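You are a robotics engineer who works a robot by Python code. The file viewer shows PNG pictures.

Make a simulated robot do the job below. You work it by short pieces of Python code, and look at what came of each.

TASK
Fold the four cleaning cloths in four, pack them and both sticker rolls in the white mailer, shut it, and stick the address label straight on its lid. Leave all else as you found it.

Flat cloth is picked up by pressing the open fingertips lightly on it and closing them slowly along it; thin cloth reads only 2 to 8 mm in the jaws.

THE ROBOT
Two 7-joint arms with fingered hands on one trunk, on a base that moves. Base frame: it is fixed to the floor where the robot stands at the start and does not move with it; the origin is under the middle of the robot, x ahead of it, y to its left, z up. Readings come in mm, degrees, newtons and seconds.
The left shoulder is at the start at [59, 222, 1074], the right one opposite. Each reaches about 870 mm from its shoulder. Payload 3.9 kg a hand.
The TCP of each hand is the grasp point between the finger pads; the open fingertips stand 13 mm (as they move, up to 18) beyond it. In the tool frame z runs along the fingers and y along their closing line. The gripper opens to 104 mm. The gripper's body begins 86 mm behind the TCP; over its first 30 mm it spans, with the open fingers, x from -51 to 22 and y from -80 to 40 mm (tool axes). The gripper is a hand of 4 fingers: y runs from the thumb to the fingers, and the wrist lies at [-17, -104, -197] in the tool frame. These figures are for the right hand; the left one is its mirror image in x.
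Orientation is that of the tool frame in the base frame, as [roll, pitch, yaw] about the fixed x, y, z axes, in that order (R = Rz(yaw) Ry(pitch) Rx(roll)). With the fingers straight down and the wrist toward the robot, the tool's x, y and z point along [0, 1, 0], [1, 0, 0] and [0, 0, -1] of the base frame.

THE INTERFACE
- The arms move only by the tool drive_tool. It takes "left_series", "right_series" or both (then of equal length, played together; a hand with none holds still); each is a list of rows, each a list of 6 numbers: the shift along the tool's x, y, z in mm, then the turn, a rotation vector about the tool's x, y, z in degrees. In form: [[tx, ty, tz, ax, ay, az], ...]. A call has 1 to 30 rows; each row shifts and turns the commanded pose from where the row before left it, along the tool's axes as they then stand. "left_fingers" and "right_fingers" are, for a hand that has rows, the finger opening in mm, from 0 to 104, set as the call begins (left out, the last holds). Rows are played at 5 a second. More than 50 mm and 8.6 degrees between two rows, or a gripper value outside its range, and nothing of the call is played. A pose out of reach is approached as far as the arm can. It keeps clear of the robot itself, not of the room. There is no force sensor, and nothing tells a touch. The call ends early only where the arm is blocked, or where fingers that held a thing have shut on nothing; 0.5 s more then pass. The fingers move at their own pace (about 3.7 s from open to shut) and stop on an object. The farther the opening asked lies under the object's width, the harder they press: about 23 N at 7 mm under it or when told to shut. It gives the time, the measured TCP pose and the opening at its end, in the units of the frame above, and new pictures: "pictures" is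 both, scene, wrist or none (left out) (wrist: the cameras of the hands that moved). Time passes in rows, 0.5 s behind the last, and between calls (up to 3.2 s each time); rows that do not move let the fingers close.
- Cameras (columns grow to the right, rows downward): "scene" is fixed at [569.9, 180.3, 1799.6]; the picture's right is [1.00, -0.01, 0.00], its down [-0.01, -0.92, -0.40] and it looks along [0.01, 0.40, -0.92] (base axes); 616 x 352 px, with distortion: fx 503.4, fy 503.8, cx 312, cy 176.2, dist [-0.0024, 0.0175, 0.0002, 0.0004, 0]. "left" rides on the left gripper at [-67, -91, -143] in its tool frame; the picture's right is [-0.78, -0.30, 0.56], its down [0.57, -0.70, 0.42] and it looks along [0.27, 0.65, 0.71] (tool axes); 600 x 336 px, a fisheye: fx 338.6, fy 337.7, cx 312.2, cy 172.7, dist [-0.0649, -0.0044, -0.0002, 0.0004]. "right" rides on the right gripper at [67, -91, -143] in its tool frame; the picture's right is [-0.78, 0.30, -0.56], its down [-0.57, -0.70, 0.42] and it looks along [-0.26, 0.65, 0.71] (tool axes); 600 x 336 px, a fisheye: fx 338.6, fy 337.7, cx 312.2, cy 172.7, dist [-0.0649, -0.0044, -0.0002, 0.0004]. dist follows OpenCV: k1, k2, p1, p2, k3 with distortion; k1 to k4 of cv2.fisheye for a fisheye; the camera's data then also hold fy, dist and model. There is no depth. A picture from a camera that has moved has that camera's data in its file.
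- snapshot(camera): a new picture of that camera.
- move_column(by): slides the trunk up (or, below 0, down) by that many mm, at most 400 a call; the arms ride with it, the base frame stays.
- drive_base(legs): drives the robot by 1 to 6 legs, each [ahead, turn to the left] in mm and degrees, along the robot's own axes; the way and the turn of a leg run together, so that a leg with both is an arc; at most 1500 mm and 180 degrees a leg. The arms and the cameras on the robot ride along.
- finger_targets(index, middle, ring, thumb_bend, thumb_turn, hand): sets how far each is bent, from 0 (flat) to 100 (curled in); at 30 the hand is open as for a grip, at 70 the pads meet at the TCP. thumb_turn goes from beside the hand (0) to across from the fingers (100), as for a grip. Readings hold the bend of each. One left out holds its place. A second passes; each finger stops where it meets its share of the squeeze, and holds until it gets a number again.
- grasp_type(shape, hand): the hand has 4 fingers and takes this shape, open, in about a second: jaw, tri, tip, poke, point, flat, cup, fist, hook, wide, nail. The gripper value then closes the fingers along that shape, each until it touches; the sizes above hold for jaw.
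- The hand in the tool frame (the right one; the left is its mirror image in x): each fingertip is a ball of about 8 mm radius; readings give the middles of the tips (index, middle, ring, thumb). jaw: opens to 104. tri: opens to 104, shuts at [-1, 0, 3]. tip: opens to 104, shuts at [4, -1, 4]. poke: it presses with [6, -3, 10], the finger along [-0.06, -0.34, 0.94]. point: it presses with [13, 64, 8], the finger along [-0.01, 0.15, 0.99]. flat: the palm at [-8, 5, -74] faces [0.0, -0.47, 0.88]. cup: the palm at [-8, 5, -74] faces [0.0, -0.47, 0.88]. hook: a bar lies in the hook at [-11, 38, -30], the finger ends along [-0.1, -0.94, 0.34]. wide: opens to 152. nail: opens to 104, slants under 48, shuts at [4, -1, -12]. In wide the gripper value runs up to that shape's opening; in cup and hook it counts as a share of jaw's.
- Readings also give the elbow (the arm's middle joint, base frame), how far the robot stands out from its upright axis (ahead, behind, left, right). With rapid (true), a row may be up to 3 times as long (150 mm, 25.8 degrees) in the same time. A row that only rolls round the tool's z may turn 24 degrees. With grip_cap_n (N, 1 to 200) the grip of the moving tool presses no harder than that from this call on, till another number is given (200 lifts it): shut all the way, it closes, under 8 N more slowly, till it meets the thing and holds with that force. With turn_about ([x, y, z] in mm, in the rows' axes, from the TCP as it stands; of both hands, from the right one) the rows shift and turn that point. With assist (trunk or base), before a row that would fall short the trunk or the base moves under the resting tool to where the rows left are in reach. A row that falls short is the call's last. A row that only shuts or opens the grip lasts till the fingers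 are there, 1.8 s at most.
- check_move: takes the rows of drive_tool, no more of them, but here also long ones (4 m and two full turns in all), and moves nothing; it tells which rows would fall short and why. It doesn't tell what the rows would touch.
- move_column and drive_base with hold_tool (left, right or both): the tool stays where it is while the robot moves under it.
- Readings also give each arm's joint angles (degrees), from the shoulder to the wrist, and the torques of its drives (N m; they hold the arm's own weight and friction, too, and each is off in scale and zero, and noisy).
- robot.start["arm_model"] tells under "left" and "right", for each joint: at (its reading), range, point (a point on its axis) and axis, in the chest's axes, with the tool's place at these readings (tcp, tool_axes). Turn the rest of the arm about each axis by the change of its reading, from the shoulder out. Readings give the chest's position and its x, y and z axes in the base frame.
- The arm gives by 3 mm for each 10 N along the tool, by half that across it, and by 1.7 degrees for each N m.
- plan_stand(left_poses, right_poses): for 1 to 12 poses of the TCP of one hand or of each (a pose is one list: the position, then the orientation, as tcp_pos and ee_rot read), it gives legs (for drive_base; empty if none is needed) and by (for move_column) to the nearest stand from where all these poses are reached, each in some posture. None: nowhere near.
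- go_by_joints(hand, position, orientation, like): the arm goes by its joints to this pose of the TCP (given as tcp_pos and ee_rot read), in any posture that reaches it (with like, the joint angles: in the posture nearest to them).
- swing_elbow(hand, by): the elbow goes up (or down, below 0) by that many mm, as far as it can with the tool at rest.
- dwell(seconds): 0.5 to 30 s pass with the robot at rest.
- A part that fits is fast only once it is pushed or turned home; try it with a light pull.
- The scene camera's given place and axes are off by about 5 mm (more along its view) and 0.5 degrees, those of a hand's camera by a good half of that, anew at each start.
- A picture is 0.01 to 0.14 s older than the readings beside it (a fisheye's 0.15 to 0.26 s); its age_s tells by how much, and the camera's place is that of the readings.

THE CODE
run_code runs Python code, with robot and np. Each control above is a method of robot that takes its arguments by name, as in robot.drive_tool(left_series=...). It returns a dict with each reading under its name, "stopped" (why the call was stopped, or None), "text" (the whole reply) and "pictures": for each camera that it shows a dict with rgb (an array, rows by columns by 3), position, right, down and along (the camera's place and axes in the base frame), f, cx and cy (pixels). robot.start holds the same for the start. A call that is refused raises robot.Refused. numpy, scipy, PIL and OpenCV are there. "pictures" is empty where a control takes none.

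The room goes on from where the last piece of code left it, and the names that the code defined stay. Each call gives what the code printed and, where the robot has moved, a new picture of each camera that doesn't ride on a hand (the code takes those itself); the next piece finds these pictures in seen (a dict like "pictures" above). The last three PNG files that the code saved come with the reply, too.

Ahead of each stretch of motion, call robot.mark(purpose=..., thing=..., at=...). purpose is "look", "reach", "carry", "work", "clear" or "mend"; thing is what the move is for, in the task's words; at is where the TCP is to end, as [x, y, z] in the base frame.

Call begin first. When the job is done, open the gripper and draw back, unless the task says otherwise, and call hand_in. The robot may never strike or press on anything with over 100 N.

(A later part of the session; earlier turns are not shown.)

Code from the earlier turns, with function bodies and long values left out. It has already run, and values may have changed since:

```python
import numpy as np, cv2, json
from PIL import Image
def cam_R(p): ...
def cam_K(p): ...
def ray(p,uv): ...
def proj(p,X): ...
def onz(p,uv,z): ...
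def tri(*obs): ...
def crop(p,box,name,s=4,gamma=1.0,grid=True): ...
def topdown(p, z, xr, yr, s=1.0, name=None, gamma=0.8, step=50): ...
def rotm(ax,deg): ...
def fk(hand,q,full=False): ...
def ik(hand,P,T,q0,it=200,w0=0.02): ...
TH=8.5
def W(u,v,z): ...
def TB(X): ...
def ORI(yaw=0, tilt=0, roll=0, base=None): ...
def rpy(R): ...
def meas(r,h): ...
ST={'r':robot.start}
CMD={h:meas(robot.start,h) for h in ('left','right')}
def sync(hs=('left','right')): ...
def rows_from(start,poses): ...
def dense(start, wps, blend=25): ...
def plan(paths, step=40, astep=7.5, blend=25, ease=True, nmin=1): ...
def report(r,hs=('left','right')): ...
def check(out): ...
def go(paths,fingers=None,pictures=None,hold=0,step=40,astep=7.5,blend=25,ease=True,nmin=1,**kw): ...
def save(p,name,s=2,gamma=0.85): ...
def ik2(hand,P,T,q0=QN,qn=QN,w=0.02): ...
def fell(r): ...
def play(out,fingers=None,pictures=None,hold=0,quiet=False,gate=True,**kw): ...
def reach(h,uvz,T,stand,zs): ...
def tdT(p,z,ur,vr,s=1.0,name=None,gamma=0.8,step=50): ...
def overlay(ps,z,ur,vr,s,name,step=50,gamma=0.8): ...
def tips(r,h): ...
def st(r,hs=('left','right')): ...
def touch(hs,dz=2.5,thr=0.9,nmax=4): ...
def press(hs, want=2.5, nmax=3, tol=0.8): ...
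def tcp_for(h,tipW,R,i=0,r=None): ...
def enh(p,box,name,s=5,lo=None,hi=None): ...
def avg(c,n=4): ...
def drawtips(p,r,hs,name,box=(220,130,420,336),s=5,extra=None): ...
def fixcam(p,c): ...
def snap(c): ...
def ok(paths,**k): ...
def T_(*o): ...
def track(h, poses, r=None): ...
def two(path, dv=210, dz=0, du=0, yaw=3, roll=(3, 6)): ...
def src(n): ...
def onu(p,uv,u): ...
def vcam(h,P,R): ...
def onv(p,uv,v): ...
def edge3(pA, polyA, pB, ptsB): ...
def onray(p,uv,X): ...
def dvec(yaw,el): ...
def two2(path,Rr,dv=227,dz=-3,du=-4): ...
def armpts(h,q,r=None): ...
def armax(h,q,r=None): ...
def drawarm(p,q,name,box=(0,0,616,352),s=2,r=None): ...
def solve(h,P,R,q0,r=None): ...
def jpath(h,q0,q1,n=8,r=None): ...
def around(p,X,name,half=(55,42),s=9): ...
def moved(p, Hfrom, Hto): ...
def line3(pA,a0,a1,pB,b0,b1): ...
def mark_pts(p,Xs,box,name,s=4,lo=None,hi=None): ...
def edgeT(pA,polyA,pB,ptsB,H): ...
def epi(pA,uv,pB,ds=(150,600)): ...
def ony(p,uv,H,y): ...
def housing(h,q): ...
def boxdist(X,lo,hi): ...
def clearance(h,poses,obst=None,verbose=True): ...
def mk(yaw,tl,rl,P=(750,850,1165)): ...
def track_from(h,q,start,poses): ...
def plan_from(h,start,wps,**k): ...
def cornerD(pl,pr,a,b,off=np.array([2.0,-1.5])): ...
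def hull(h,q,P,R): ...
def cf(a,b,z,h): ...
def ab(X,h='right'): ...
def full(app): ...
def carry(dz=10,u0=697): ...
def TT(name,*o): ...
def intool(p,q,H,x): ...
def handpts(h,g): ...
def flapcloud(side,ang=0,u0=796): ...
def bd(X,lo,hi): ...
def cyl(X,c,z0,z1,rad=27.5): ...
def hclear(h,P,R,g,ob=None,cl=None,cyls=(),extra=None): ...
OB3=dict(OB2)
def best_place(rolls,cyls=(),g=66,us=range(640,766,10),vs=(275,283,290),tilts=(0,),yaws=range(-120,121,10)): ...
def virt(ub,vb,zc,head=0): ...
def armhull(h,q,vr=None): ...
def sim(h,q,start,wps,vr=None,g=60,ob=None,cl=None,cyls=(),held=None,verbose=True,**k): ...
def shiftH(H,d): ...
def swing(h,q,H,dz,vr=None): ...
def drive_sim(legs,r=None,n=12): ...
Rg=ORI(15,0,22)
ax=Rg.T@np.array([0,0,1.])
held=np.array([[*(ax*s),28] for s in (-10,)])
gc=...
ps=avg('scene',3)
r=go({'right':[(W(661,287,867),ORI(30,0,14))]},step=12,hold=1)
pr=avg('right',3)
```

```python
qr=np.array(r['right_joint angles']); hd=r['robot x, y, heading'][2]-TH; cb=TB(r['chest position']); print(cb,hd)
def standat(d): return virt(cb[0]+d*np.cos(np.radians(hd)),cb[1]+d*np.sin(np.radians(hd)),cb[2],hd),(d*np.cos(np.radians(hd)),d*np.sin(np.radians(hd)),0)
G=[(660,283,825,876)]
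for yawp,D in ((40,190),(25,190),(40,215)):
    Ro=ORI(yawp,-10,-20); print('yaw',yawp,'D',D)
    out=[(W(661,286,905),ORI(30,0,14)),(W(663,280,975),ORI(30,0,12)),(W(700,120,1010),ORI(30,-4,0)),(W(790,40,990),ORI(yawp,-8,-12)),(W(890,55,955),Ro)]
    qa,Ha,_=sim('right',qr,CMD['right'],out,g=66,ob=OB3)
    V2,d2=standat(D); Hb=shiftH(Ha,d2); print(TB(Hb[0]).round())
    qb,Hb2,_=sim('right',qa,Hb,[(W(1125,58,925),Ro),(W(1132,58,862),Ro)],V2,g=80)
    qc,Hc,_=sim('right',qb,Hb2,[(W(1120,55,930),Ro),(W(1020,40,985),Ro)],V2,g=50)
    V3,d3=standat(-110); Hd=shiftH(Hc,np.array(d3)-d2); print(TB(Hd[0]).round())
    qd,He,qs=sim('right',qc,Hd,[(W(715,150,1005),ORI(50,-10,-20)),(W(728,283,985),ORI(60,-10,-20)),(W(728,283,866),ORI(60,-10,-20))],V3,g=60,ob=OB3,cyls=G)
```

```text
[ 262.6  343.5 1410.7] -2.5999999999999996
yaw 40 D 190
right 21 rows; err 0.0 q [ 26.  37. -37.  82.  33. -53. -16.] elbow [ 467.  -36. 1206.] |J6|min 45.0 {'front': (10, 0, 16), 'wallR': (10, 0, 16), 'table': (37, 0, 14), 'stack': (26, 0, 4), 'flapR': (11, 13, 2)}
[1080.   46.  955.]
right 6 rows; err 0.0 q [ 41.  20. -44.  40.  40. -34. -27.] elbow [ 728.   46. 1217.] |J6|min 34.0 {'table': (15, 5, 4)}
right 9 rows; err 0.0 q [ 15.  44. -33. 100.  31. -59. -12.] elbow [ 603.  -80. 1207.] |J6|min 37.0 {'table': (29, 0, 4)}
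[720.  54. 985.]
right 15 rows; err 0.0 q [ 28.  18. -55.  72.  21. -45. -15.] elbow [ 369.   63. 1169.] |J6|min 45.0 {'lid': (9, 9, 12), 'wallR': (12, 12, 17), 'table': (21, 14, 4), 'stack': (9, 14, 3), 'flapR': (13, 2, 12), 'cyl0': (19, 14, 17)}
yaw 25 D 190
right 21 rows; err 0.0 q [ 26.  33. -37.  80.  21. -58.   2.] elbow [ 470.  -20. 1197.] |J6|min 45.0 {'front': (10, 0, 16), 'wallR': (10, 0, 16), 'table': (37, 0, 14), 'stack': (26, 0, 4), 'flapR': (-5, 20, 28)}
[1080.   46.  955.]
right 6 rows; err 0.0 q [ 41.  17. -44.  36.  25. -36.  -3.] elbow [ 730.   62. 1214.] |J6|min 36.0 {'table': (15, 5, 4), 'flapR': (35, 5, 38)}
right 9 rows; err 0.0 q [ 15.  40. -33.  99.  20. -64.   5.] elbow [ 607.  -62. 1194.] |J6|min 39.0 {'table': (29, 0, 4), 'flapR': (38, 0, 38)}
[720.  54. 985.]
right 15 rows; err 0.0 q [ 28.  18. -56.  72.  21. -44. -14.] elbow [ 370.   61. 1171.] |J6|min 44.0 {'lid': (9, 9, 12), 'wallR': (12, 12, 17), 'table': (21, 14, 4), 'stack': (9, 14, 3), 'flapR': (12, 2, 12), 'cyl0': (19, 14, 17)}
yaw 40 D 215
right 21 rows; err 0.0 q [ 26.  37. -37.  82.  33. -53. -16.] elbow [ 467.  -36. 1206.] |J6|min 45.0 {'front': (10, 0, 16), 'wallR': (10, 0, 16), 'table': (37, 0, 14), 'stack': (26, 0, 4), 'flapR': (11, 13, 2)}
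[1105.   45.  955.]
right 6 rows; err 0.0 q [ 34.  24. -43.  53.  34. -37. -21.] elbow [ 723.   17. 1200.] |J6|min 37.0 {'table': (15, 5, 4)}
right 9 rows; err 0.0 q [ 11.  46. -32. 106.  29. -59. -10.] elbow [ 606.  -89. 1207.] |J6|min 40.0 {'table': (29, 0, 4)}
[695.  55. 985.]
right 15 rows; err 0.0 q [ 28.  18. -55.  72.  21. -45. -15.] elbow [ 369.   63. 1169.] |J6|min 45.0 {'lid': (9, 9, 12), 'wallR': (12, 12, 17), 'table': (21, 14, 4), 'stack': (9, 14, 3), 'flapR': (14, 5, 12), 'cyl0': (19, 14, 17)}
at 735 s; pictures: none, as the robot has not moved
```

```python
robot.mark(purpose='clear',thing='green sticker roll',at=list(W(663,280,975).round()))
r=go({'right':[(W(661,287,865.5),ORI(30,0,14))]},fingers={'right':63},hold=4)
pr=avg('right',2); crop(pr,(120,120,450,336),'a.png',3,0.6)
Ro=ORI(40,-10,-20)
out=[(W(662,283,905),ORI(30,0,13)),(W(663,278,978),ORI(30,0,12)),(W(685,100,1005),ORI(32,-4,0)),(W(780,15,990),ORI(40,-8,-12)),(W(900,30,960),Ro)]
qa,Ha,_=sim('right',np.array(r['right_joint angles']),CMD['right'],out,g=66,ob=OB3,step=15); print(ok({'right':out}))
```

```text
right uvz [661.1 287.4 866.1] err [0.1 0.4 0.6] aerr [0.2 0.1 0.2] gap 62.6 q [ -6.  24. -43. 103.  21. -43.  11.]
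t 736.4
right 37 rows; err 0.0 q [ 27.  38. -36.  79.  37. -52. -20.] elbow [ 472.  -41. 1214.] |J6|min 44.0 {'front': (10, 0, 16), 'wallR': (10, 0, 16), 'table': (30, 0, 14), 'stack': (22, 0, 4), 'flapR': (26, 36, 42)}
ok
at 736 s; pictures: scene, a.png
```

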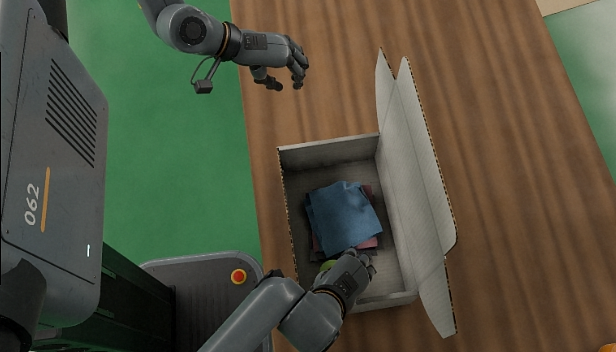

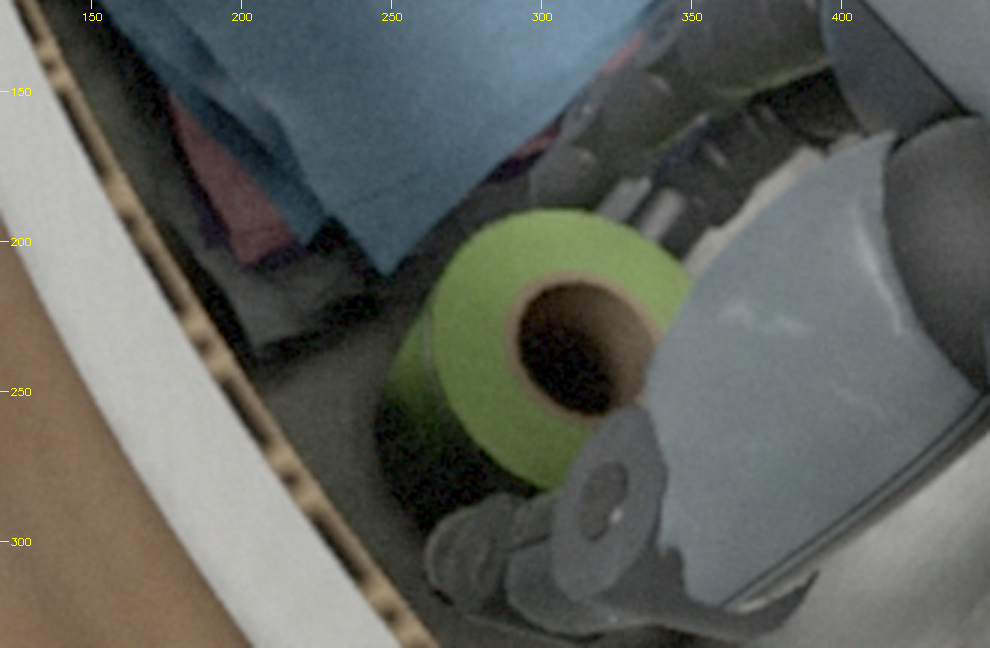

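```python
r=go({'right':out[:1]},step=14,ease=False)
robot.mark(purpose='reach',thing='orange sticker roll',at=list(W(1132,58,862).round()))
r=go({'right':out[1:]},fingers={'right':80},step=[22,38,38,36],blend=35)
pr=avg('right',3); ps=avg('scene',3)
crop(pr,(0,0,600,336),'b.png',2,0.7)
crop(ps,(260,130,470,352),'s.png',4,0.8)
drive_sim([[180,0]])
```

```text
right uvz [661.5 282.7 904.8] err [-0.5 -0.3 -0.2] aerr [-0.   0.1  0.1] gap 62.9 q [ -7.  26. -42. 111.  19. -49.  13.]
t 737.3
right uvz [899.6  30.1 960.3] err [-0.4  0.1  0.3] aerr [0.1 0.  0.2] gap 80.3 q [ 27.  38. -36.  79.  37. -52. -20.]
t 741.0
after leg 0 [440. 334.] -2.6
{'lid': (71, 0), 'front': (107, 0), 'wallL': (95, 0), 'wallR': (191, 0), 'table': (113, 0), 'disp': (182, 0), 'label': (239, 0), 'flapR': (28, 0), 'flapL': (-13, 0)}
at 741 s; pictures: scene, b.png, s.png
```

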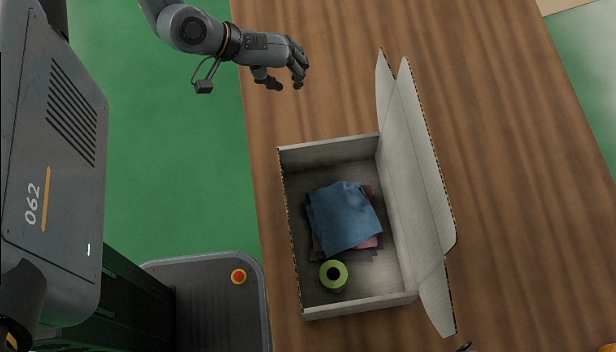

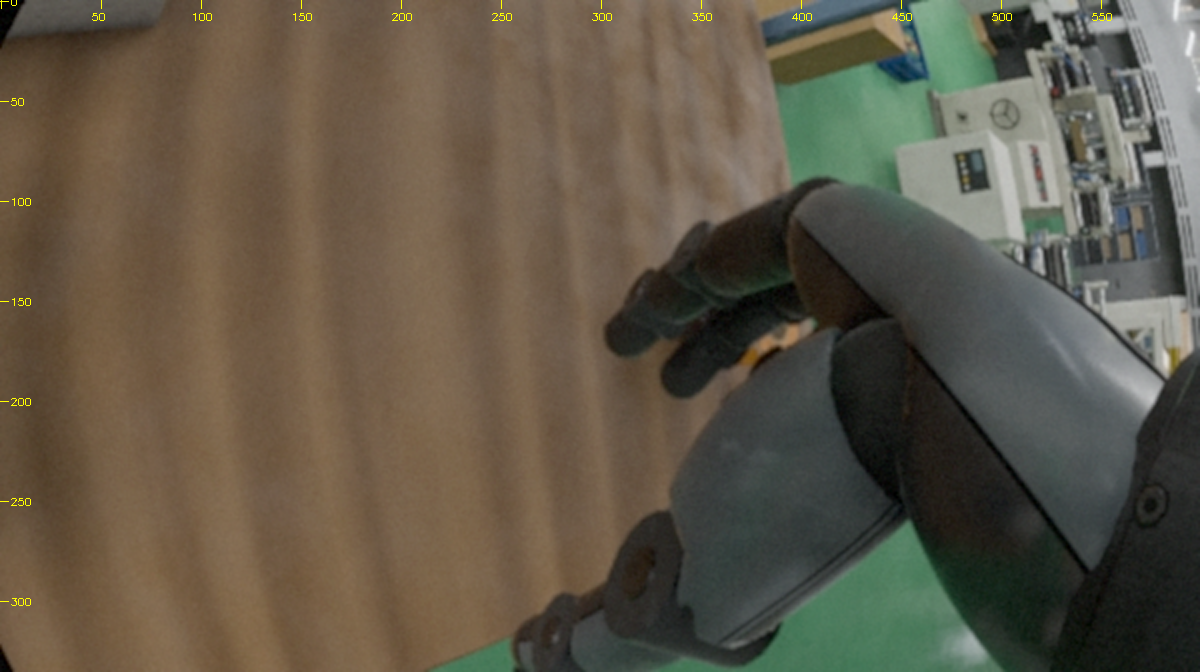

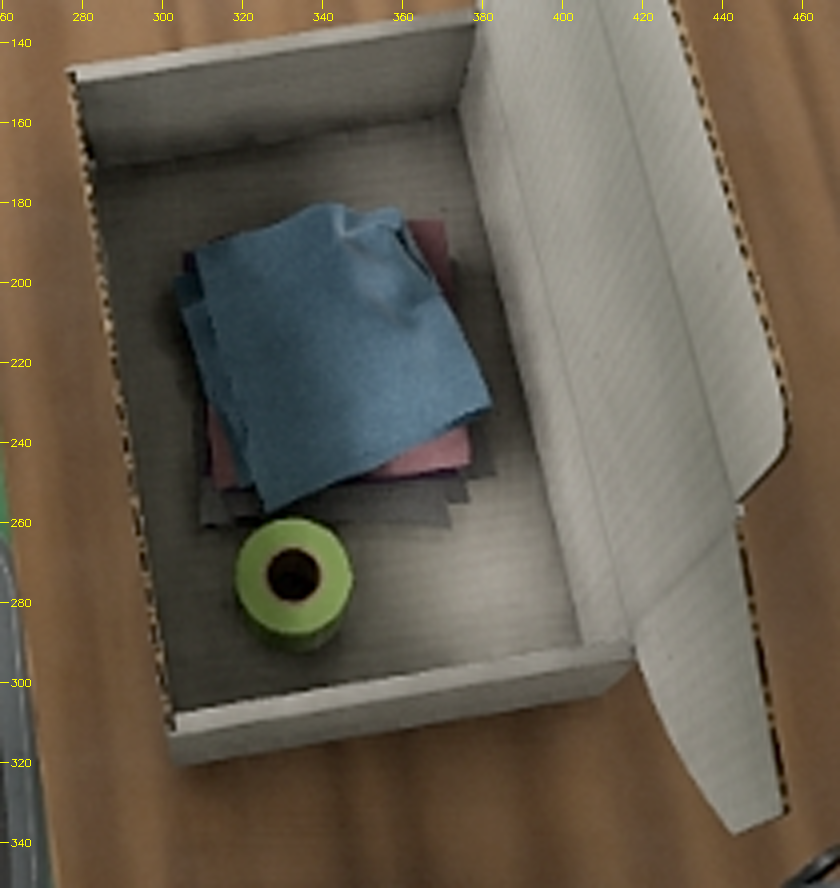

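```python
lp=[(W(622,700,985),CMD['left'][1])]
sim('left',np.array(r['left_joint angles']),CMD['left'],lp,g=18); print(ok({'left':lp}))
r=go({'left':lp},step=35)
drive_sim([[178,0]])
```

```text
left 4 rows; err 0.0 q [ -6. 102. -66. 119. -63. -39. 152.] elbow [ 359.  851. 1445.] |J6|min 39.0 {}
ok
left uvz [622.5 700.2 984.7] err [ 0.5  0.2 -0.3] aerr [ 0.   0.1 -0.1] gap 18.4 q [ -7. 102. -65. 119. -63. -38. 152.]
t 742.0
after leg 0 [438. 334.] -2.6
{'lid': (86, 0), 'front': (164, 0), 'wallL': (148, 0), 'wallR': (191, 0), 'table': (113, 0), 'disp': (181, 0), 'label': (238, 0), 'flapR': (27, 0), 'flapL': (51, 0)}
at 742 s; pictures: scene
```

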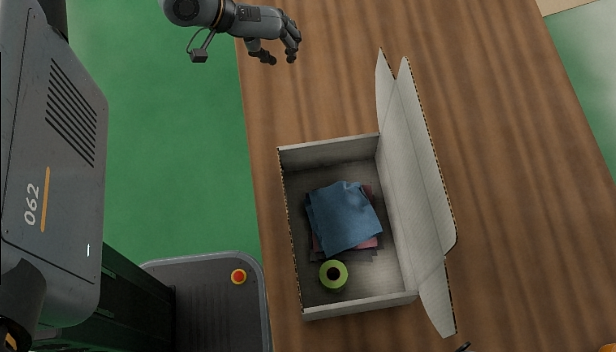

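```python
r=robot.drive_base(legs=[[178,0]]); ST['r']=r; sync()
print(r['stopped'], r['robot x, y, heading'], TB(r['chest position']).round())
for h in ('left','right'): print(h,TB(meas(r,h)[0]).round(1))
pr=avg('right',3)
drawtips(pr,r,['right'],'b.png',(0,0,600,336),2)
```

```text
None [386.0, 397.9, 6.3] [ 439.  335. 1411.]
left [797.1 693.1 983.9]
right [1075.6   23.7  958.5]
at 744 s; pictures: scene, b.png
```

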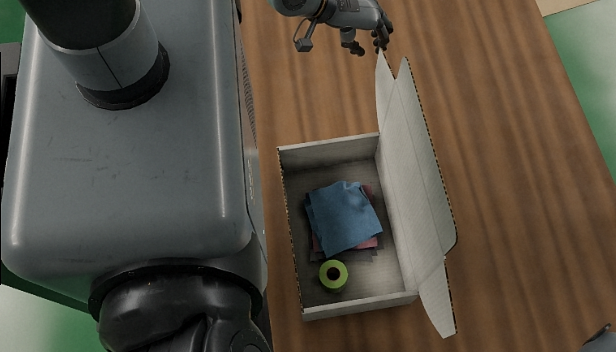

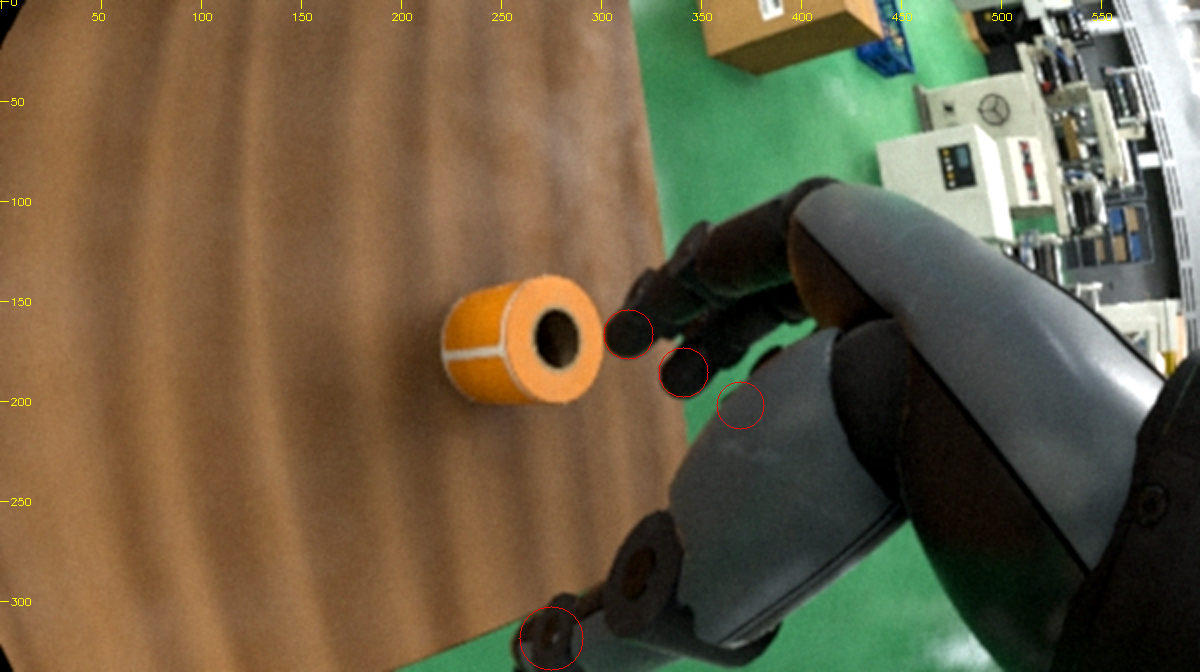

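```python
for z in (866,872,878):
    c=TB(onz(pr,(278.5,169),z))[0]; e=[TB(onz(pr,q,z))[0] for q in [(275,137),(277,201),(252.5,169),(301.5,169)]]
    print(z,c.round(1),'dia',round(np.linalg.norm(e[0]-e[1]),1),round(np.linalg.norm(e[2]-e[3]),1))
f=TB(onz(pr,(220.5,172),823))[0]; cam=TB(pr['position']); dd=(f-cam)[:2]; dd/=np.linalg.norm(dd); print('foot near',f.round(1),'centre',(f[:2]+27*dd).round(1),'cam',cam.round())
for P in [(1134,58,860)]:
    op=[(W(P[0]-8,P[1]-3,915),Ro),(W(*P),Ro)]
    sim('right',np.array(r['right_joint angles']),CMD['right'],op,g=80,cyls=[(P[0],P[1],823,873)],step=8); print(ok({'right':op}))
```

```text
866 [1142.7   59.5  866. ] dia 55.0 55.6
872 [1137.5   59.6  872. ] dia 53.5 54.1
878 [1132.2   59.7  878. ] dia 52.0 52.5
foot near [1110.6   63.8  823. ] centre [1137.6   63.8] cam [ 952.   63. 1085.]
right 17 rows; err 0.0 q [ 50.  14. -45.  21.  52. -29. -39.] elbow [ 746.   88. 1243.] |J6|min 29.0 {'table': (13, 16, 4), 'cyl0': (7, 12, 4)}
ok
at 744 s; pictures: scene
```

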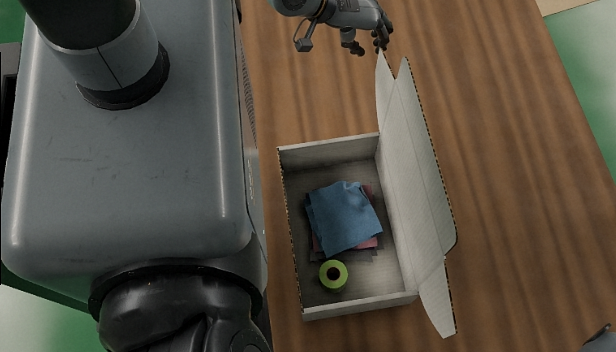

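```python
Ro=ORI(40,-8,-21)
op=[(W(1130,58,912),Ro),(W(1136.5,61,859.5),Ro)]
sim('right',np.array(r['right_joint angles']),CMD['right'],op,g=80,cyls=[(1137.5,61,823,873)],step=8); print(ok({'right':op}))
r=go({'right':op},step=[26,16],blend=20)
pr=avg('right',2); crop(pr,(150,120,450,336),'a.png',3,0.7)
print(r['chest position'])
```

```text
right 18 rows; err 0.0 q [ 47.  15. -44.  27.  48. -28. -35.] elbow [ 736.   76. 1233.] |J6|min 28.0 {'table': (14, 17, 4), 'cyl0': (7, 13, 4)}
ok
right uvz [1134.7   61.6  860.9] err [-1.8  0.6  1.4] aerr [ 0.2 -0.1  0.1] gap 80.3 q [ 46.  16. -44.  28.  47. -28. -35.]
t 745.9
[381.9, 397.2, 1411.2]
at 746 s; pictures: scene, a.png
```

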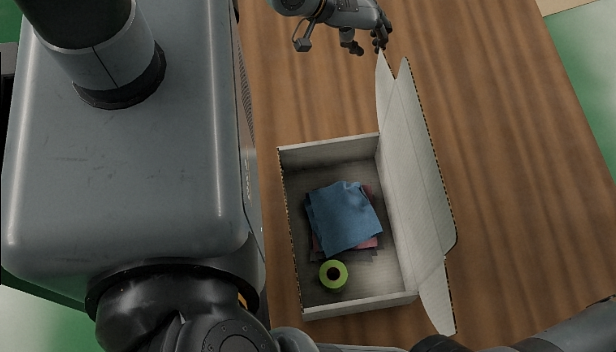

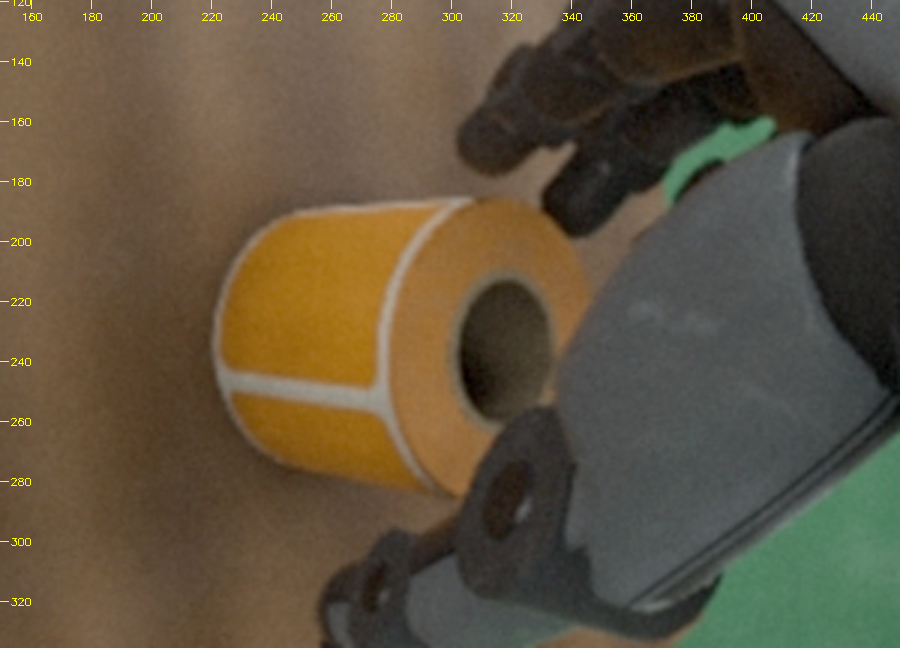

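```python
c=TB(onz(pr,(318,236.5),872))[0]; print(c.round(1),'foot',TB(onz(pr,(220,232),823)).round(1),TB(pr['position']).round())
Pn=W(c[0]-0.5,c[1],859.5) if np.hypot(c[0]-1137,c[1]-61)<6 else CMD['right'][0]
r=go({'right':[(Pn,Ro)]},fingers={'right':41},hold=7)
st(r,['right']); print(r['right_fingertips'])
pr=avg('right',2); crop(pr,(150,120,450,336),'a.png',3,0.7)
```

```text
[1130.2   62.9  872. ] foot [[1104.6   69.3  823. ]] [1006.  101.  983.]
right uvz [1134.6   61.5  861.1] err [-1.9  0.5  1.6] aerr [ 0.2 -0.1 -0.1] gap 46.0 q [ 46.  16. -44.  27.  47. -28. -35.]
t 748.5
right err [-1.9  0.5  1.6] tipz [849.8 857.2 868.6 863.1] gap 46.0 tq [15.62, 4.28, 2.7, 3.98, -0.75, 0.55, -0.02] bend [51.0, 52.0, 57.0, 55.0, 100.0]
[[10.0, 32.0, 3.7], [-12.1, 31.4, 4.2], [-32.0, 26.4, 0.3], [-1.3, -32.3, 3.1]]
at 749 s; pictures: scene, a.png
```

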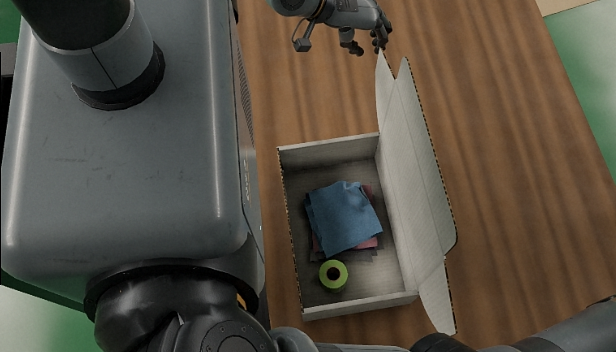

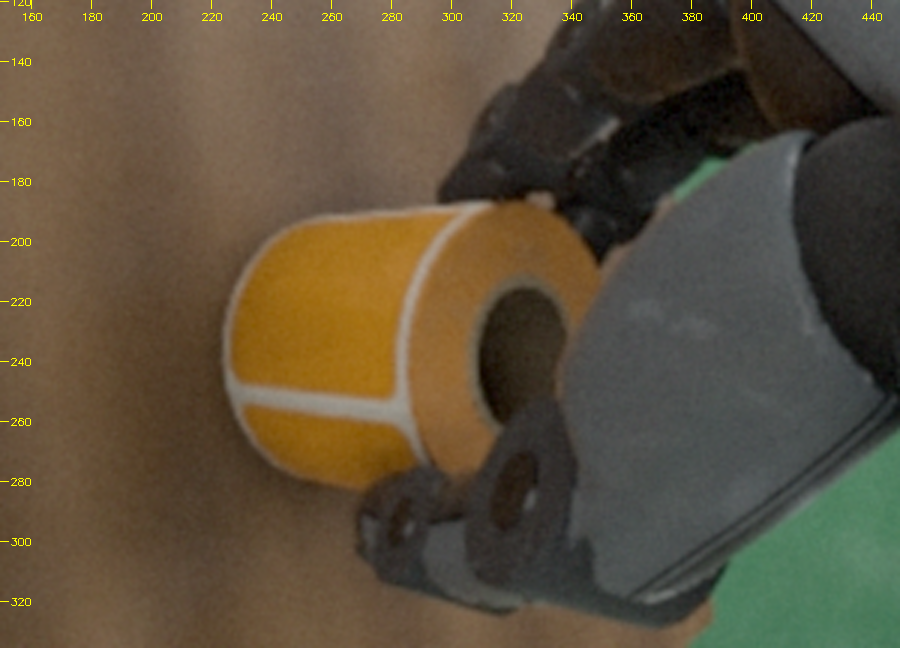

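```python
robot.mark(purpose='carry',thing='orange sticker roll',at=list(W(730,283,865).round()))
lf=[(W(1122,52,920),Ro),(W(1020,20,985),ORI(45,-9,-20))]
print(ok({'right':lf}))
r=go({'right':lf},step=[18,32],blend=30)
st(r,['right'])
pr=avg('right',2); crop(pr,(150,120,450,336),'a.png',3,0.7)
drive_sim([[-305,0]],n=30)
```

```text
ok
right uvz [1017.6   20.1  987.2] err [-2.4  0.1  2.2] aerr [ 0.  -0.2  0.1] gap 45.8 q [ 16.  46. -31.  98.  39. -55. -21.]
t 750.8
right err [-2.4  0.1  2.2] tipz [975.4 982.8 993.8 989.7] gap 45.8 tq [11.11, 6.69, 7.6, 5.74, -0.89, 0.62, -0.07] bend [51.0, 52.0, 57.0, 54.0, 100.0]
after leg 0 [136. 348.] -2.2
{'lid': (104, 0), 'front': (156, 0), 'wallL': (149, 0), 'wallR': (148, 0), 'table': (144, 0), 'disp': (71, 0), 'label': (136, 0), 'flapR': (41, 0), 'flapL': (52, 0)}
at 751 s; pictures: scene, a.png
```

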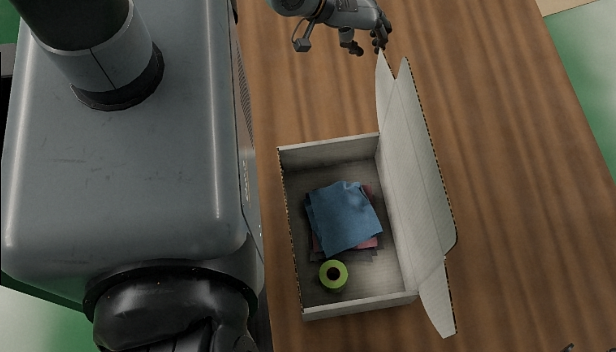

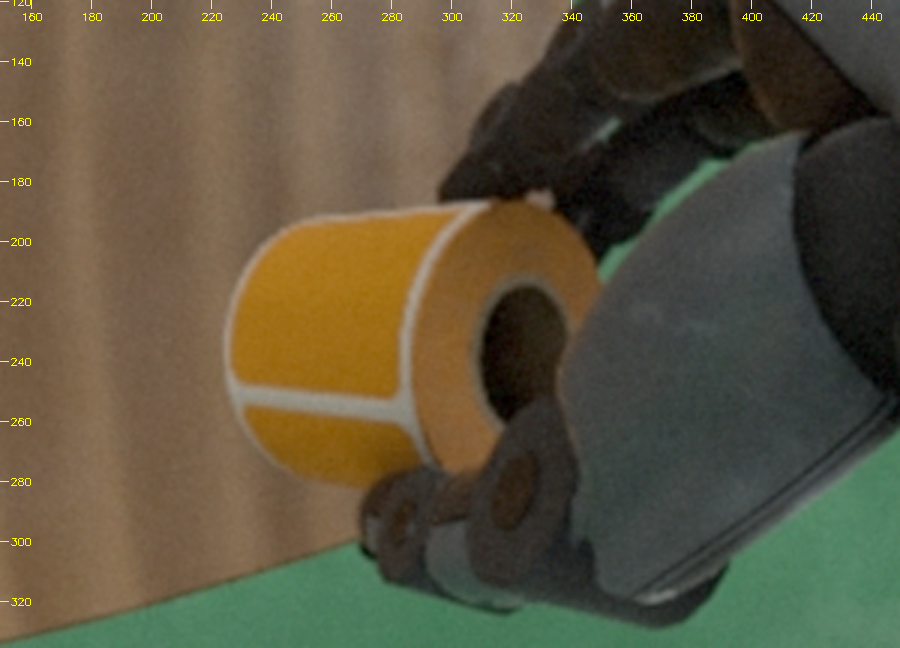

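```python
r=robot.drive_base(legs=[[-300,0]]); ST['r']=r; sync()
print(r['stopped'], r['robot x, y, heading'], TB(r['chest position']).round())
for h in ('left','right'): print(h,TB(meas(r,h)[0]).round(1))
ps=avg('scene',3); print('green',TB(onz(ps,(332.8,273.3),875)).round())
G=[(657,283,825,876)]
for (u,v,yaw,ti,ro) in [(730,283,60,-10,-20),(727,281,60,-10,-21),(725,285,65,-12,-21),(724,283,55,-10,-21)]:
    print((u,v,yaw,ti,ro),{k:x for k,x in hclear('right',W(u,v,865),ORI(yaw,ti,ro),63,OB3,cyls=G).items() if x[0]<25})
Rp=ORI(60,-10,-21)
oc=[(W(700,150,1000),ORI(52,-10,-20)),(W(712,280,995),Rp),(W(727,282,900),Rp)]
sim('right',np.array(r['right_joint angles']),CMD['right'],oc,g=52,ob=OB3,cyls=G,held=np.array([[*((Ro.T@[0,0,1.])*-10),28]]),step=12); print(ok({'right':oc}))
```

```text
None [76.0, 364.6, 6.1] [ 121.  350. 1411.]
left [482.7 705.9 986.2]
right [704.1  32.8 988.9]
green [[662. 293. 875.]]
(730, 283, 60, -10, -20) {'lid': (6, 12), 'wallR': (11, 17), 'table': (20, 4), 'stack': (7, 3), 'cyl0': (22, 17)}
(727, 281, 60, -10, -21) {'lid': (10, 12), 'wallR': (9, 17), 'table': (20, 4), 'stack': (9, 3), 'cyl0': (21, 17)}
(725, 285, 65, -12, -21) {'lid': (15, 12), 'wallR': (11, 17), 'table': (18, 4), 'stack': (4, 3), 'cyl0': (21, 17)}
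(724, 283, 55, -10, -21) {'lid': (10, 12), 'wallR': (13, 17), 'table': (20, 4), 'stack': (8, 3), 'cyl0': (14, 17)}
right 29 rows; err 0.0 q [ 32.  18. -53.  72.  24. -48. -17.] elbow [ 356.   66. 1182.] |J6|min 48.0 {'lid': (12, 28, 12), 'wallR': (13, 27, 17), 'table': (39, 28, 46), 'stack': (35, 28, 4), 'flapR': (31, 13, 12), 'cyl0': (17, 28, 46)}
ok
at 753 s; pictures: scene
```

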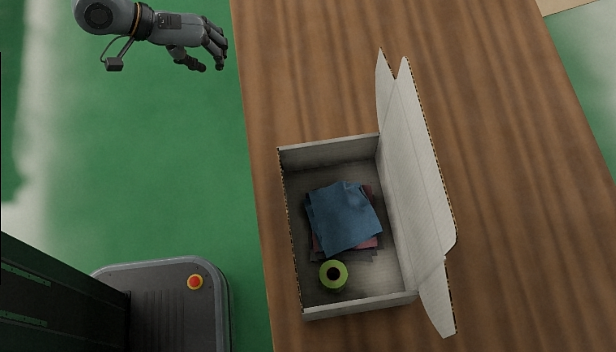

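```python
r=go({'right':[(W(692,150,1000),ORI(52,-10,-20)),(W(703,280,990),Rp)]},step=34,blend=30)
print(r['robot x, y, heading'], TB(r['chest position']).round(1)); sync()
pr=avg('right',3); ps=avg('scene',3)
crop(pr,(0,0,600,336),'b.png',2,0.7)
crop(ps,(260,130,470,352),'s.png',4,0.8)
```

```text
right uvz [707.1 280.  987.8] err [ 4.1 -0.  -2.2] aerr [0.1 0.4 0. ] gap 45.6 q [ 30.  25. -50.  93.  25. -62. -14.]
t 755.1
[76.0, 364.6, 6.1] [ 126.5  349.1 1411. ]
at 755 s; pictures: scene, b.png, s.png
```

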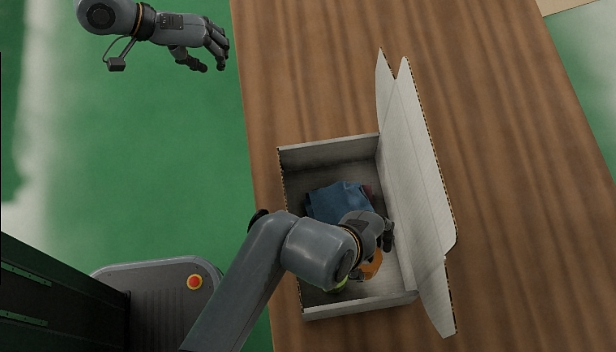

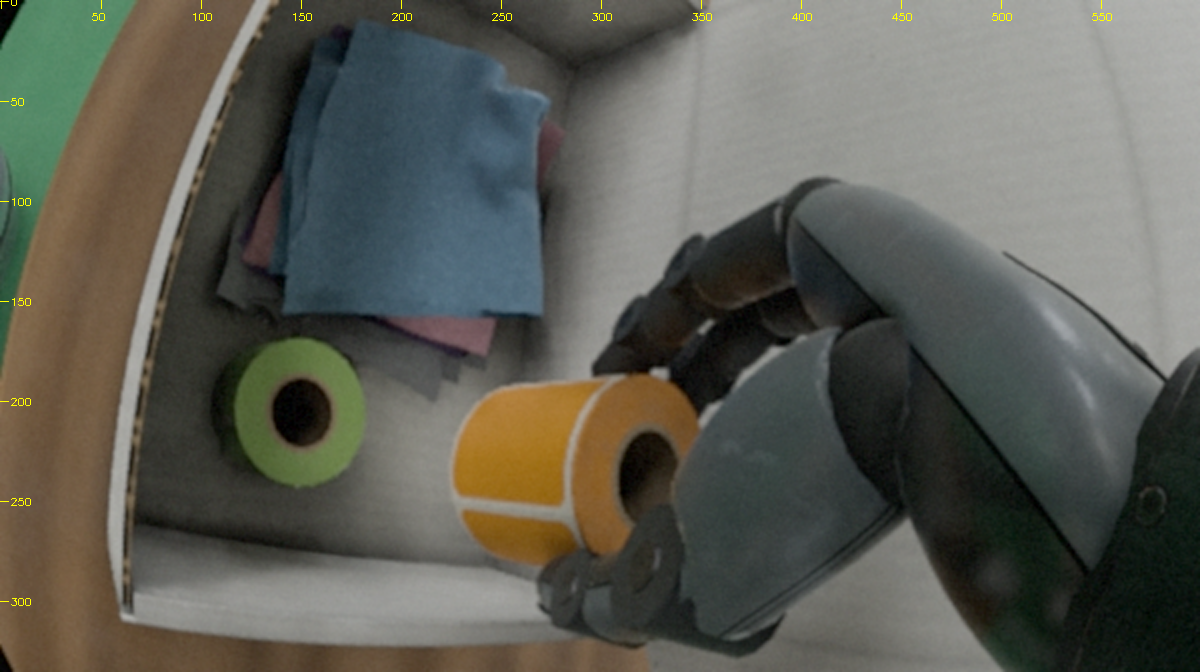

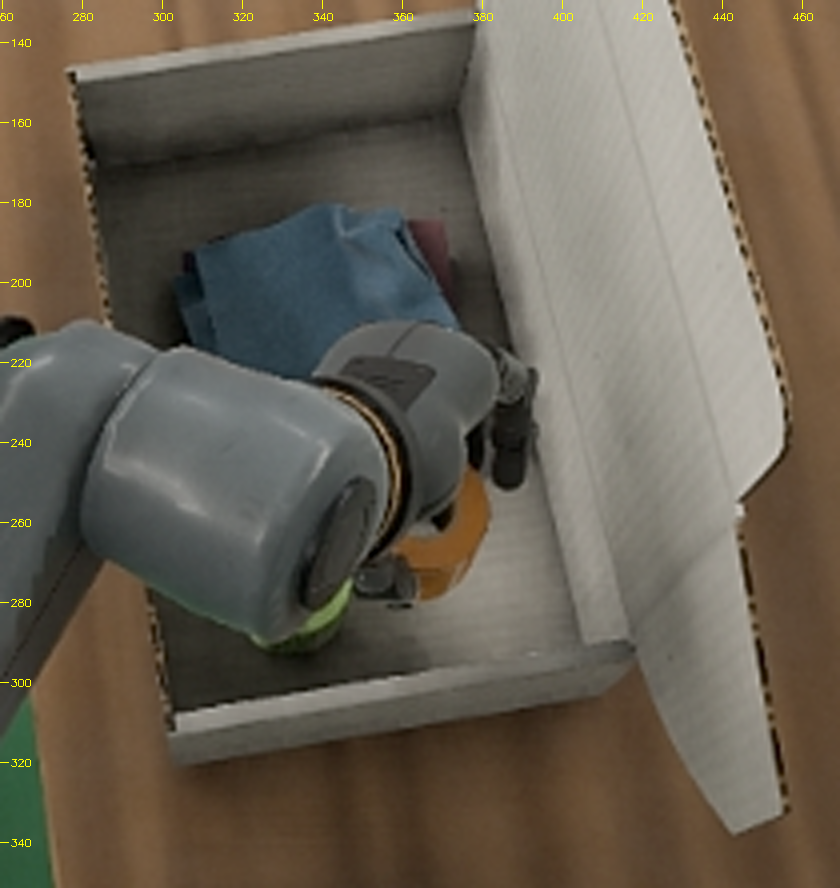

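```python
g=TB(onz(pr,(151,206),875))[0]; print('green',g.round(1))
print('inner corner top',TB(onz(pr,(67,305),926)).round(),'wall inner top',TB(onz(pr,(240,311),926)).round(),'floor edge right',TB(onz(pr,(200,280),826)).round(),'floor edge back',TB(onz(pr,(266,180),826)).round(),'grey corner',TB(onz(pr,(217,200),828)).round(),'hinge',TB(onz(pr,(343,100),928)).round())
```

```text
green [658.2 285.1 875. ]
inner corner top [[592. 218. 926.]] wall inner top [[713. 221. 926.]] floor edge right [[735. 225. 826.]] floor edge back [[801. 338. 826.]] grey corner [[742. 305. 828.]] hinge [[797. 409. 928.]]
at 755 s; pictures: none, as the robot has not moved
```

```python
r=go({'right':[(W(722,277,930),Rp),(W(725,277,866),Rp)]},step=[26,14],blend=20,hold=1)
st(r,['right'])
pr=avg('right',3); crop(pr,(60,60,450,336),'b.png',3,0.6)
```

```text
right uvz [725.6 276.9 865.8] err [ 0.6 -0.1 -0.2] aerr [-0.  -0.  -0.1] gap 45.6 q [ 30.  16. -54.  67.  23. -43. -18.]
t 757.1
right err [ 0.6 -0.1 -0.2] tipz [853.3 860.6 872.3 868.4] gap 45.6 tq [11.93, -0.55, 5.06, 6.69, -1.02, 0.73, -0.06] bend [51.0, 52.0, 57.0, 54.0, 100.0]
at 757 s; pictures: scene, b.png
```

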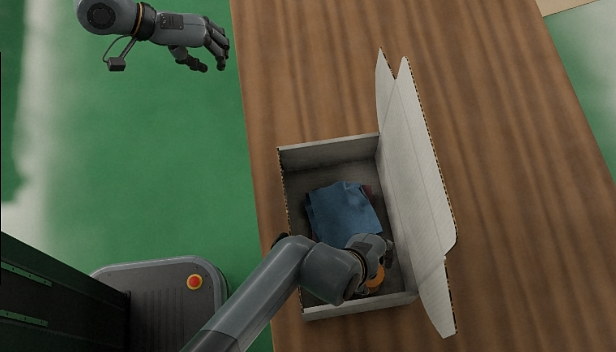

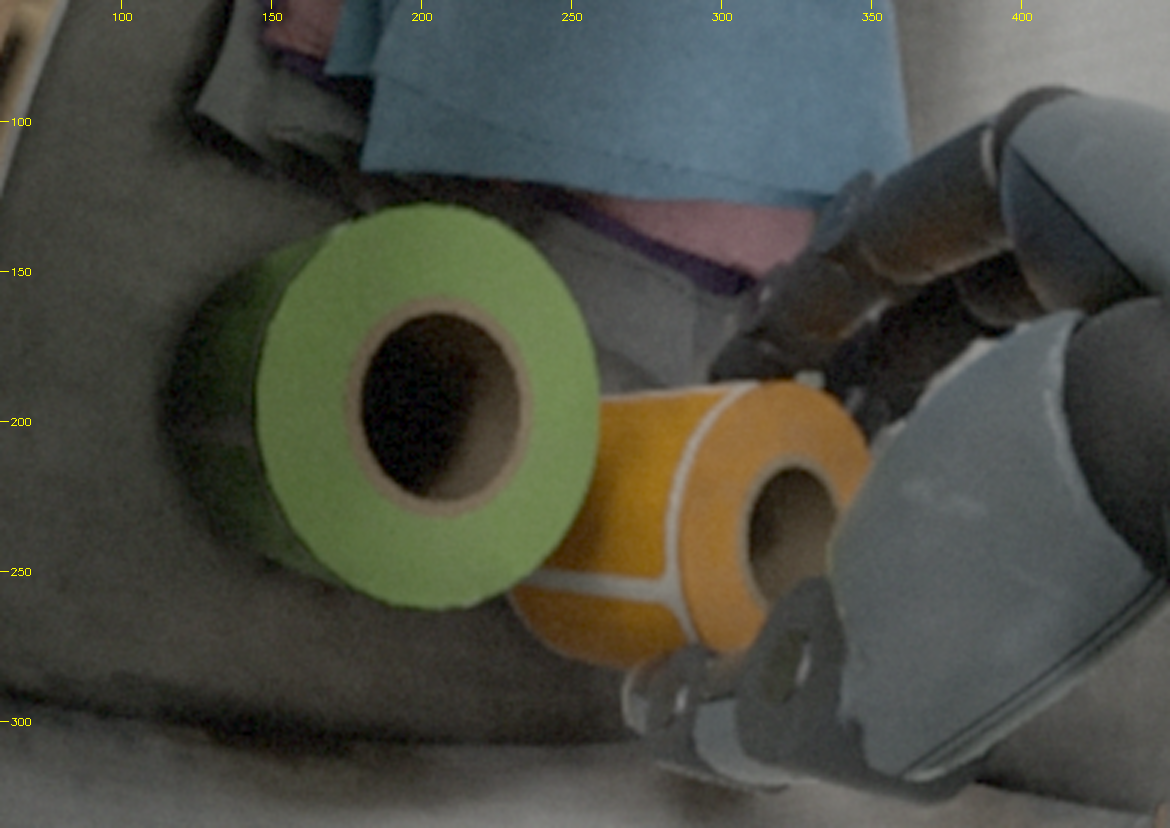

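```python
robot.mark(purpose='clear',thing='orange sticker roll',at=list(W(712,275,985).round()))
r=go({'right':[(W(725,277,864.5),Rp)]},fingers={'right':62},hold=4)
st(r,['right'])
pr=avg('right',2); crop(pr,(60,60,450,336),'a.png',2,0.6)
RfR=ORI(0,-8,12); RfL=ORI(0,-8,-12)
pR=[(W(723,277,905),Rp),(W(708,272,985),ORI(56,-10,-16)),(W(700,140,1040),ORI(25,-8,0)),(W(765,88,1055),RfR)]
pL=[(W(520,704,995),ORI(-2,12,-1)),(W(590,698,1015),ORI(-1,6,-4)),(W(680,685,1040),ORI(0,-2,-8)),(W(757,672,1055),RfL)]
qR,HR,qs=sim('right',np.array(r['right_joint angles']),CMD['right'],pR,g=70,ob=OB3,cyls=G+[(726,283,825,876)],step=15)
qL,HL,qs=sim('left',np.array(r['left_joint angles']),CMD['left'],pL,g=70,ob=OB3,step=15); print(qs[::3].round())
print(ok({'right':pR,'left':pL}))
```

```text
right uvz [725.  277.4 864.4] err [-0.   0.4 -0.1] aerr [-0. -0. -0.] gap 62.9 q [ 30.  16. -54.  66.  23. -42. -18.]
t 758.2
right err [-0.   0.4 -0.1] tipz [850.1 858.4 868.6 869.1] gap 62.9 tq [12.28, -0.65, 4.99, 6.29, -0.89, 0.59, -0.02] bend [46.0, 46.0, 47.0, 46.0, 100.0]
right 24 rows; err 0.0 q [ 27.  28. -16.  87.  35. -73.  23.] elbow [ 344.   -1. 1196.] |J6|min 44.0 {'lid': (11, 0, 12), 'wallR': (3, 0, 17), 'table': (26, 0, 4), 'stack': (14, 0, 3), 'flapR': (-1, 20, 2), 'cyl0': (26, 0, 17), 'cyl1': (-1, 1, 4)}
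left 20 rows; err 0.0 q [ 63.  79. -91.  96.  76. -28.  47.] elbow [ 380.  810. 1424.] |J6|min 20.0 {'flapL': (34, 19, 4)}
[[ -6. 102. -64. 119. -61. -37. 151.]
 [ -1. 102. -62. 118. -50. -27. 144.]
 [  8. 100. -64. 117. -30. -21. 128.]
 [ 24.  97. -73. 116.  -2. -20. 105.]
 [ 41.  94. -83. 114.  26. -21.  84.]
 [ 54.  88. -89. 108.  51. -24.  66.]
 [ 63.  81. -91.  98.  73. -28.  50.]]
ok
at 758 s; pictures: scene, a.png
```

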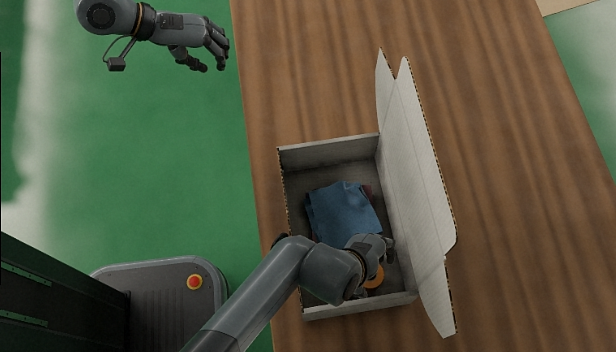

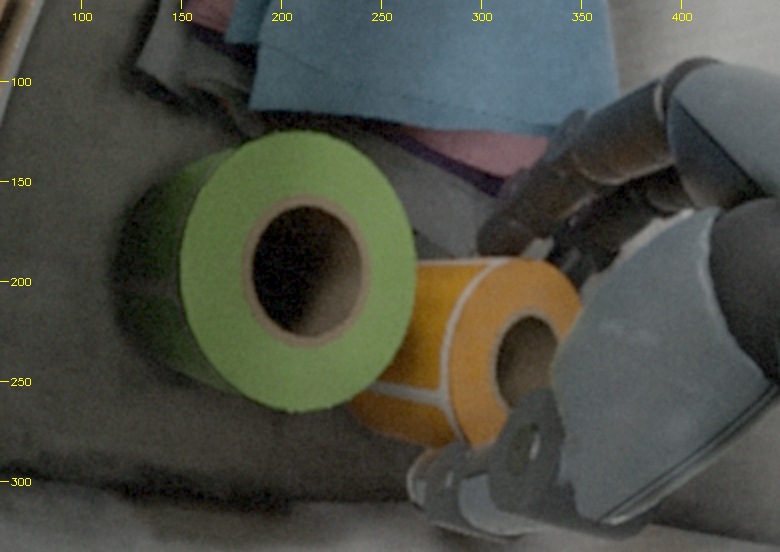

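```python
pR=[(W(725,277,905),Rp),(W(708,272,988),ORI(56,-10,-16)),(W(680,140,1035),ORI(25,-8,0)),(W(720,80,1050),ORI(8,-8,8)),(W(768,84,1055),RfR)]
pL=[(W(510,705,992),ORI(-2,13,-1)),(W(570,700,1010),ORI(-1,8,-3)),(W(650,690,1032),ORI(0,1,-6)),(W(715,680,1048),ORI(0,-5,-10)),(W(758,674,1055),RfL)]
qR,HR,qs=sim('right',np.array(r['right_joint angles']),CMD['right'],pR,g=70,ob=OB3,cyls=G+[(726,277,825,876)],step=15)
qL,HL,qs=sim('left',np.array(r['left_joint angles']),CMD['left'],pL,g=70,ob=OB3,step=15)
def flap_tcp(h,phi,R,hinge,d=72,z=1052,gap=70,off=11):
    sg=1 if h=='right' else -1; a=np.radians(phi); t=gap/2+8
    tip=np.array([hinge[0]-d*np.sin(a)+off*np.cos(a),hinge[1]+sg*(-d*np.cos(a)-off*np.sin(a)),z])
    return (W(*tip)-R@np.array([sg*11,t,3.]),R)
for h,q,H,R,hg in (('right',qR,HR,RfR,(796,228)),('left',qL,HL,RfL,(788,527))):
    w=[flap_tcp(h,0,R,hg,off=19)]+[flap_tcp(h,p,R,hg) for p in (5,25,45,65,85,105)]
    print([TB(x[0]).round().tolist() for x in w])
    sim(h,q,H,w[:1],g=70,ob=OB3,step=10)
    sim(h,q,H,w,g=70,ob=OB3,cl={},step=10)
print(ok({'right':pR,'left':pL}))
```

```text
right 27 rows; err 0.0 q [ 27.  29. -16.  86.  36. -73.  23.] elbow [ 346.   -2. 1198.] |J6|min 44.0 {'lid': (10, 0, 12), 'wallR': (3, 0, 17), 'table': (26, 0, 4), 'stack': (14, 0, 3), 'flapR': (26, 12, 12), 'cyl0': (26, 0, 17), 'cyl1': (5, 0, 4)}
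left 20 rows; err 0.0 q [ 63.  79. -89.  95.  77. -29.  46.] elbow [ 380.  811. 1422.] |J6|min 20.0 {'flapL': (36, 19, 4)}
[[773.0, 145.0, 1059.0], [758.0, 144.0, 1059.0], [733.0, 147.0, 1059.0], [710.0, 158.0, 1059.0], [693.0, 176.0, 1059.0], [683.0, 199.0, 1059.0], [681.0, 225.0, 1059.0]]
right 8 rows; err 0.0 q [ 29.  24. -20.  87.  31. -74.  29.] elbow [ 358.   23. 1194.] |J6|min 73.0 {'flapR': (7, 4, 4)}
right 21 rows; err 0.0 q [ 17.  21. -28. 108.  19. -81.  40.] elbow [ 298.   35. 1156.] |J6|min 73.0 {}
[[765.0, 610.0, 1059.0], [750.0, 611.0, 1059.0], [725.0, 608.0, 1059.0], [702.0, 597.0, 1059.0], [685.0, 579.0, 1059.0], [675.0, 556.0, 1059.0], [673.0, 530.0, 1059.0]]
left 8 rows; err 0.0 q [ 63.  75. -89.  98.  66. -33.  60.] elbow [ 398.  798. 1413.] |J6|min 29.0 {'flapL': (-1, 4, 4)}
left 21 rows; err 0.0 q [ 56.  79. -86. 120.  41. -41.  85.] elbow [ 372.  815. 1406.] |J6|min 29.0 {}
ok
at 758 s; pictures: scene
```

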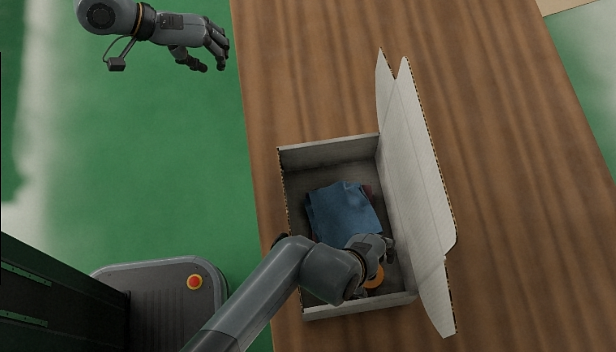

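```python
r=go({'right':pR[:1]},step=14,ease=False)
robot.mark(purpose='reach',thing='white mailer dust flaps',at=list(W(773,145,1059).round()))
pL2=[(W(560,700,1008),ORI(-1,9,-3))]+pL[2:]
r=go({'right':pR[1:],'left':pL2},fingers={'right':70,'left':70},step=[24,36,36,30],blend=30)
print(TB(r['chest position']).round(1))
ps=avg('scene',3); pl=avg('left',3); pr=avg('right',3)
crop(ps,(260,0,520,352),'s.png',3,0.8)
Image.fromarray(np.vstack([pl['rgb'],pr['rgb']])).resize((1200,1344),Image.BICUBIC).save('w.png')
```

```text
right uvz [724.7 276.9 905.1] err [-0.3 -0.1  0.1] aerr [-0. -0. -0.] gap 63.6 q [ 30.  19. -53.  76.  23. -49. -17.]
t 759.1
right uvz [ 768.2   84.1 1054.7] err [ 0.2  0.1 -0.3] aerr [ 0.1 -0.2  0.2] gap 70.0 q [ 27.  29. -16.  86.  36. -73.  22.]
left uvz [ 758.4  674.5 1054.6] err [ 0.4  0.5 -0.4] aerr [-0.1 -0.1 -0.2] gap 70.8 q [ 62.  79. -89.  95.  77. -29.  46.]
t 763.1
[ 126.4  349.6 1410.7]
at 763 s; pictures: scene, s.png, w.png
```

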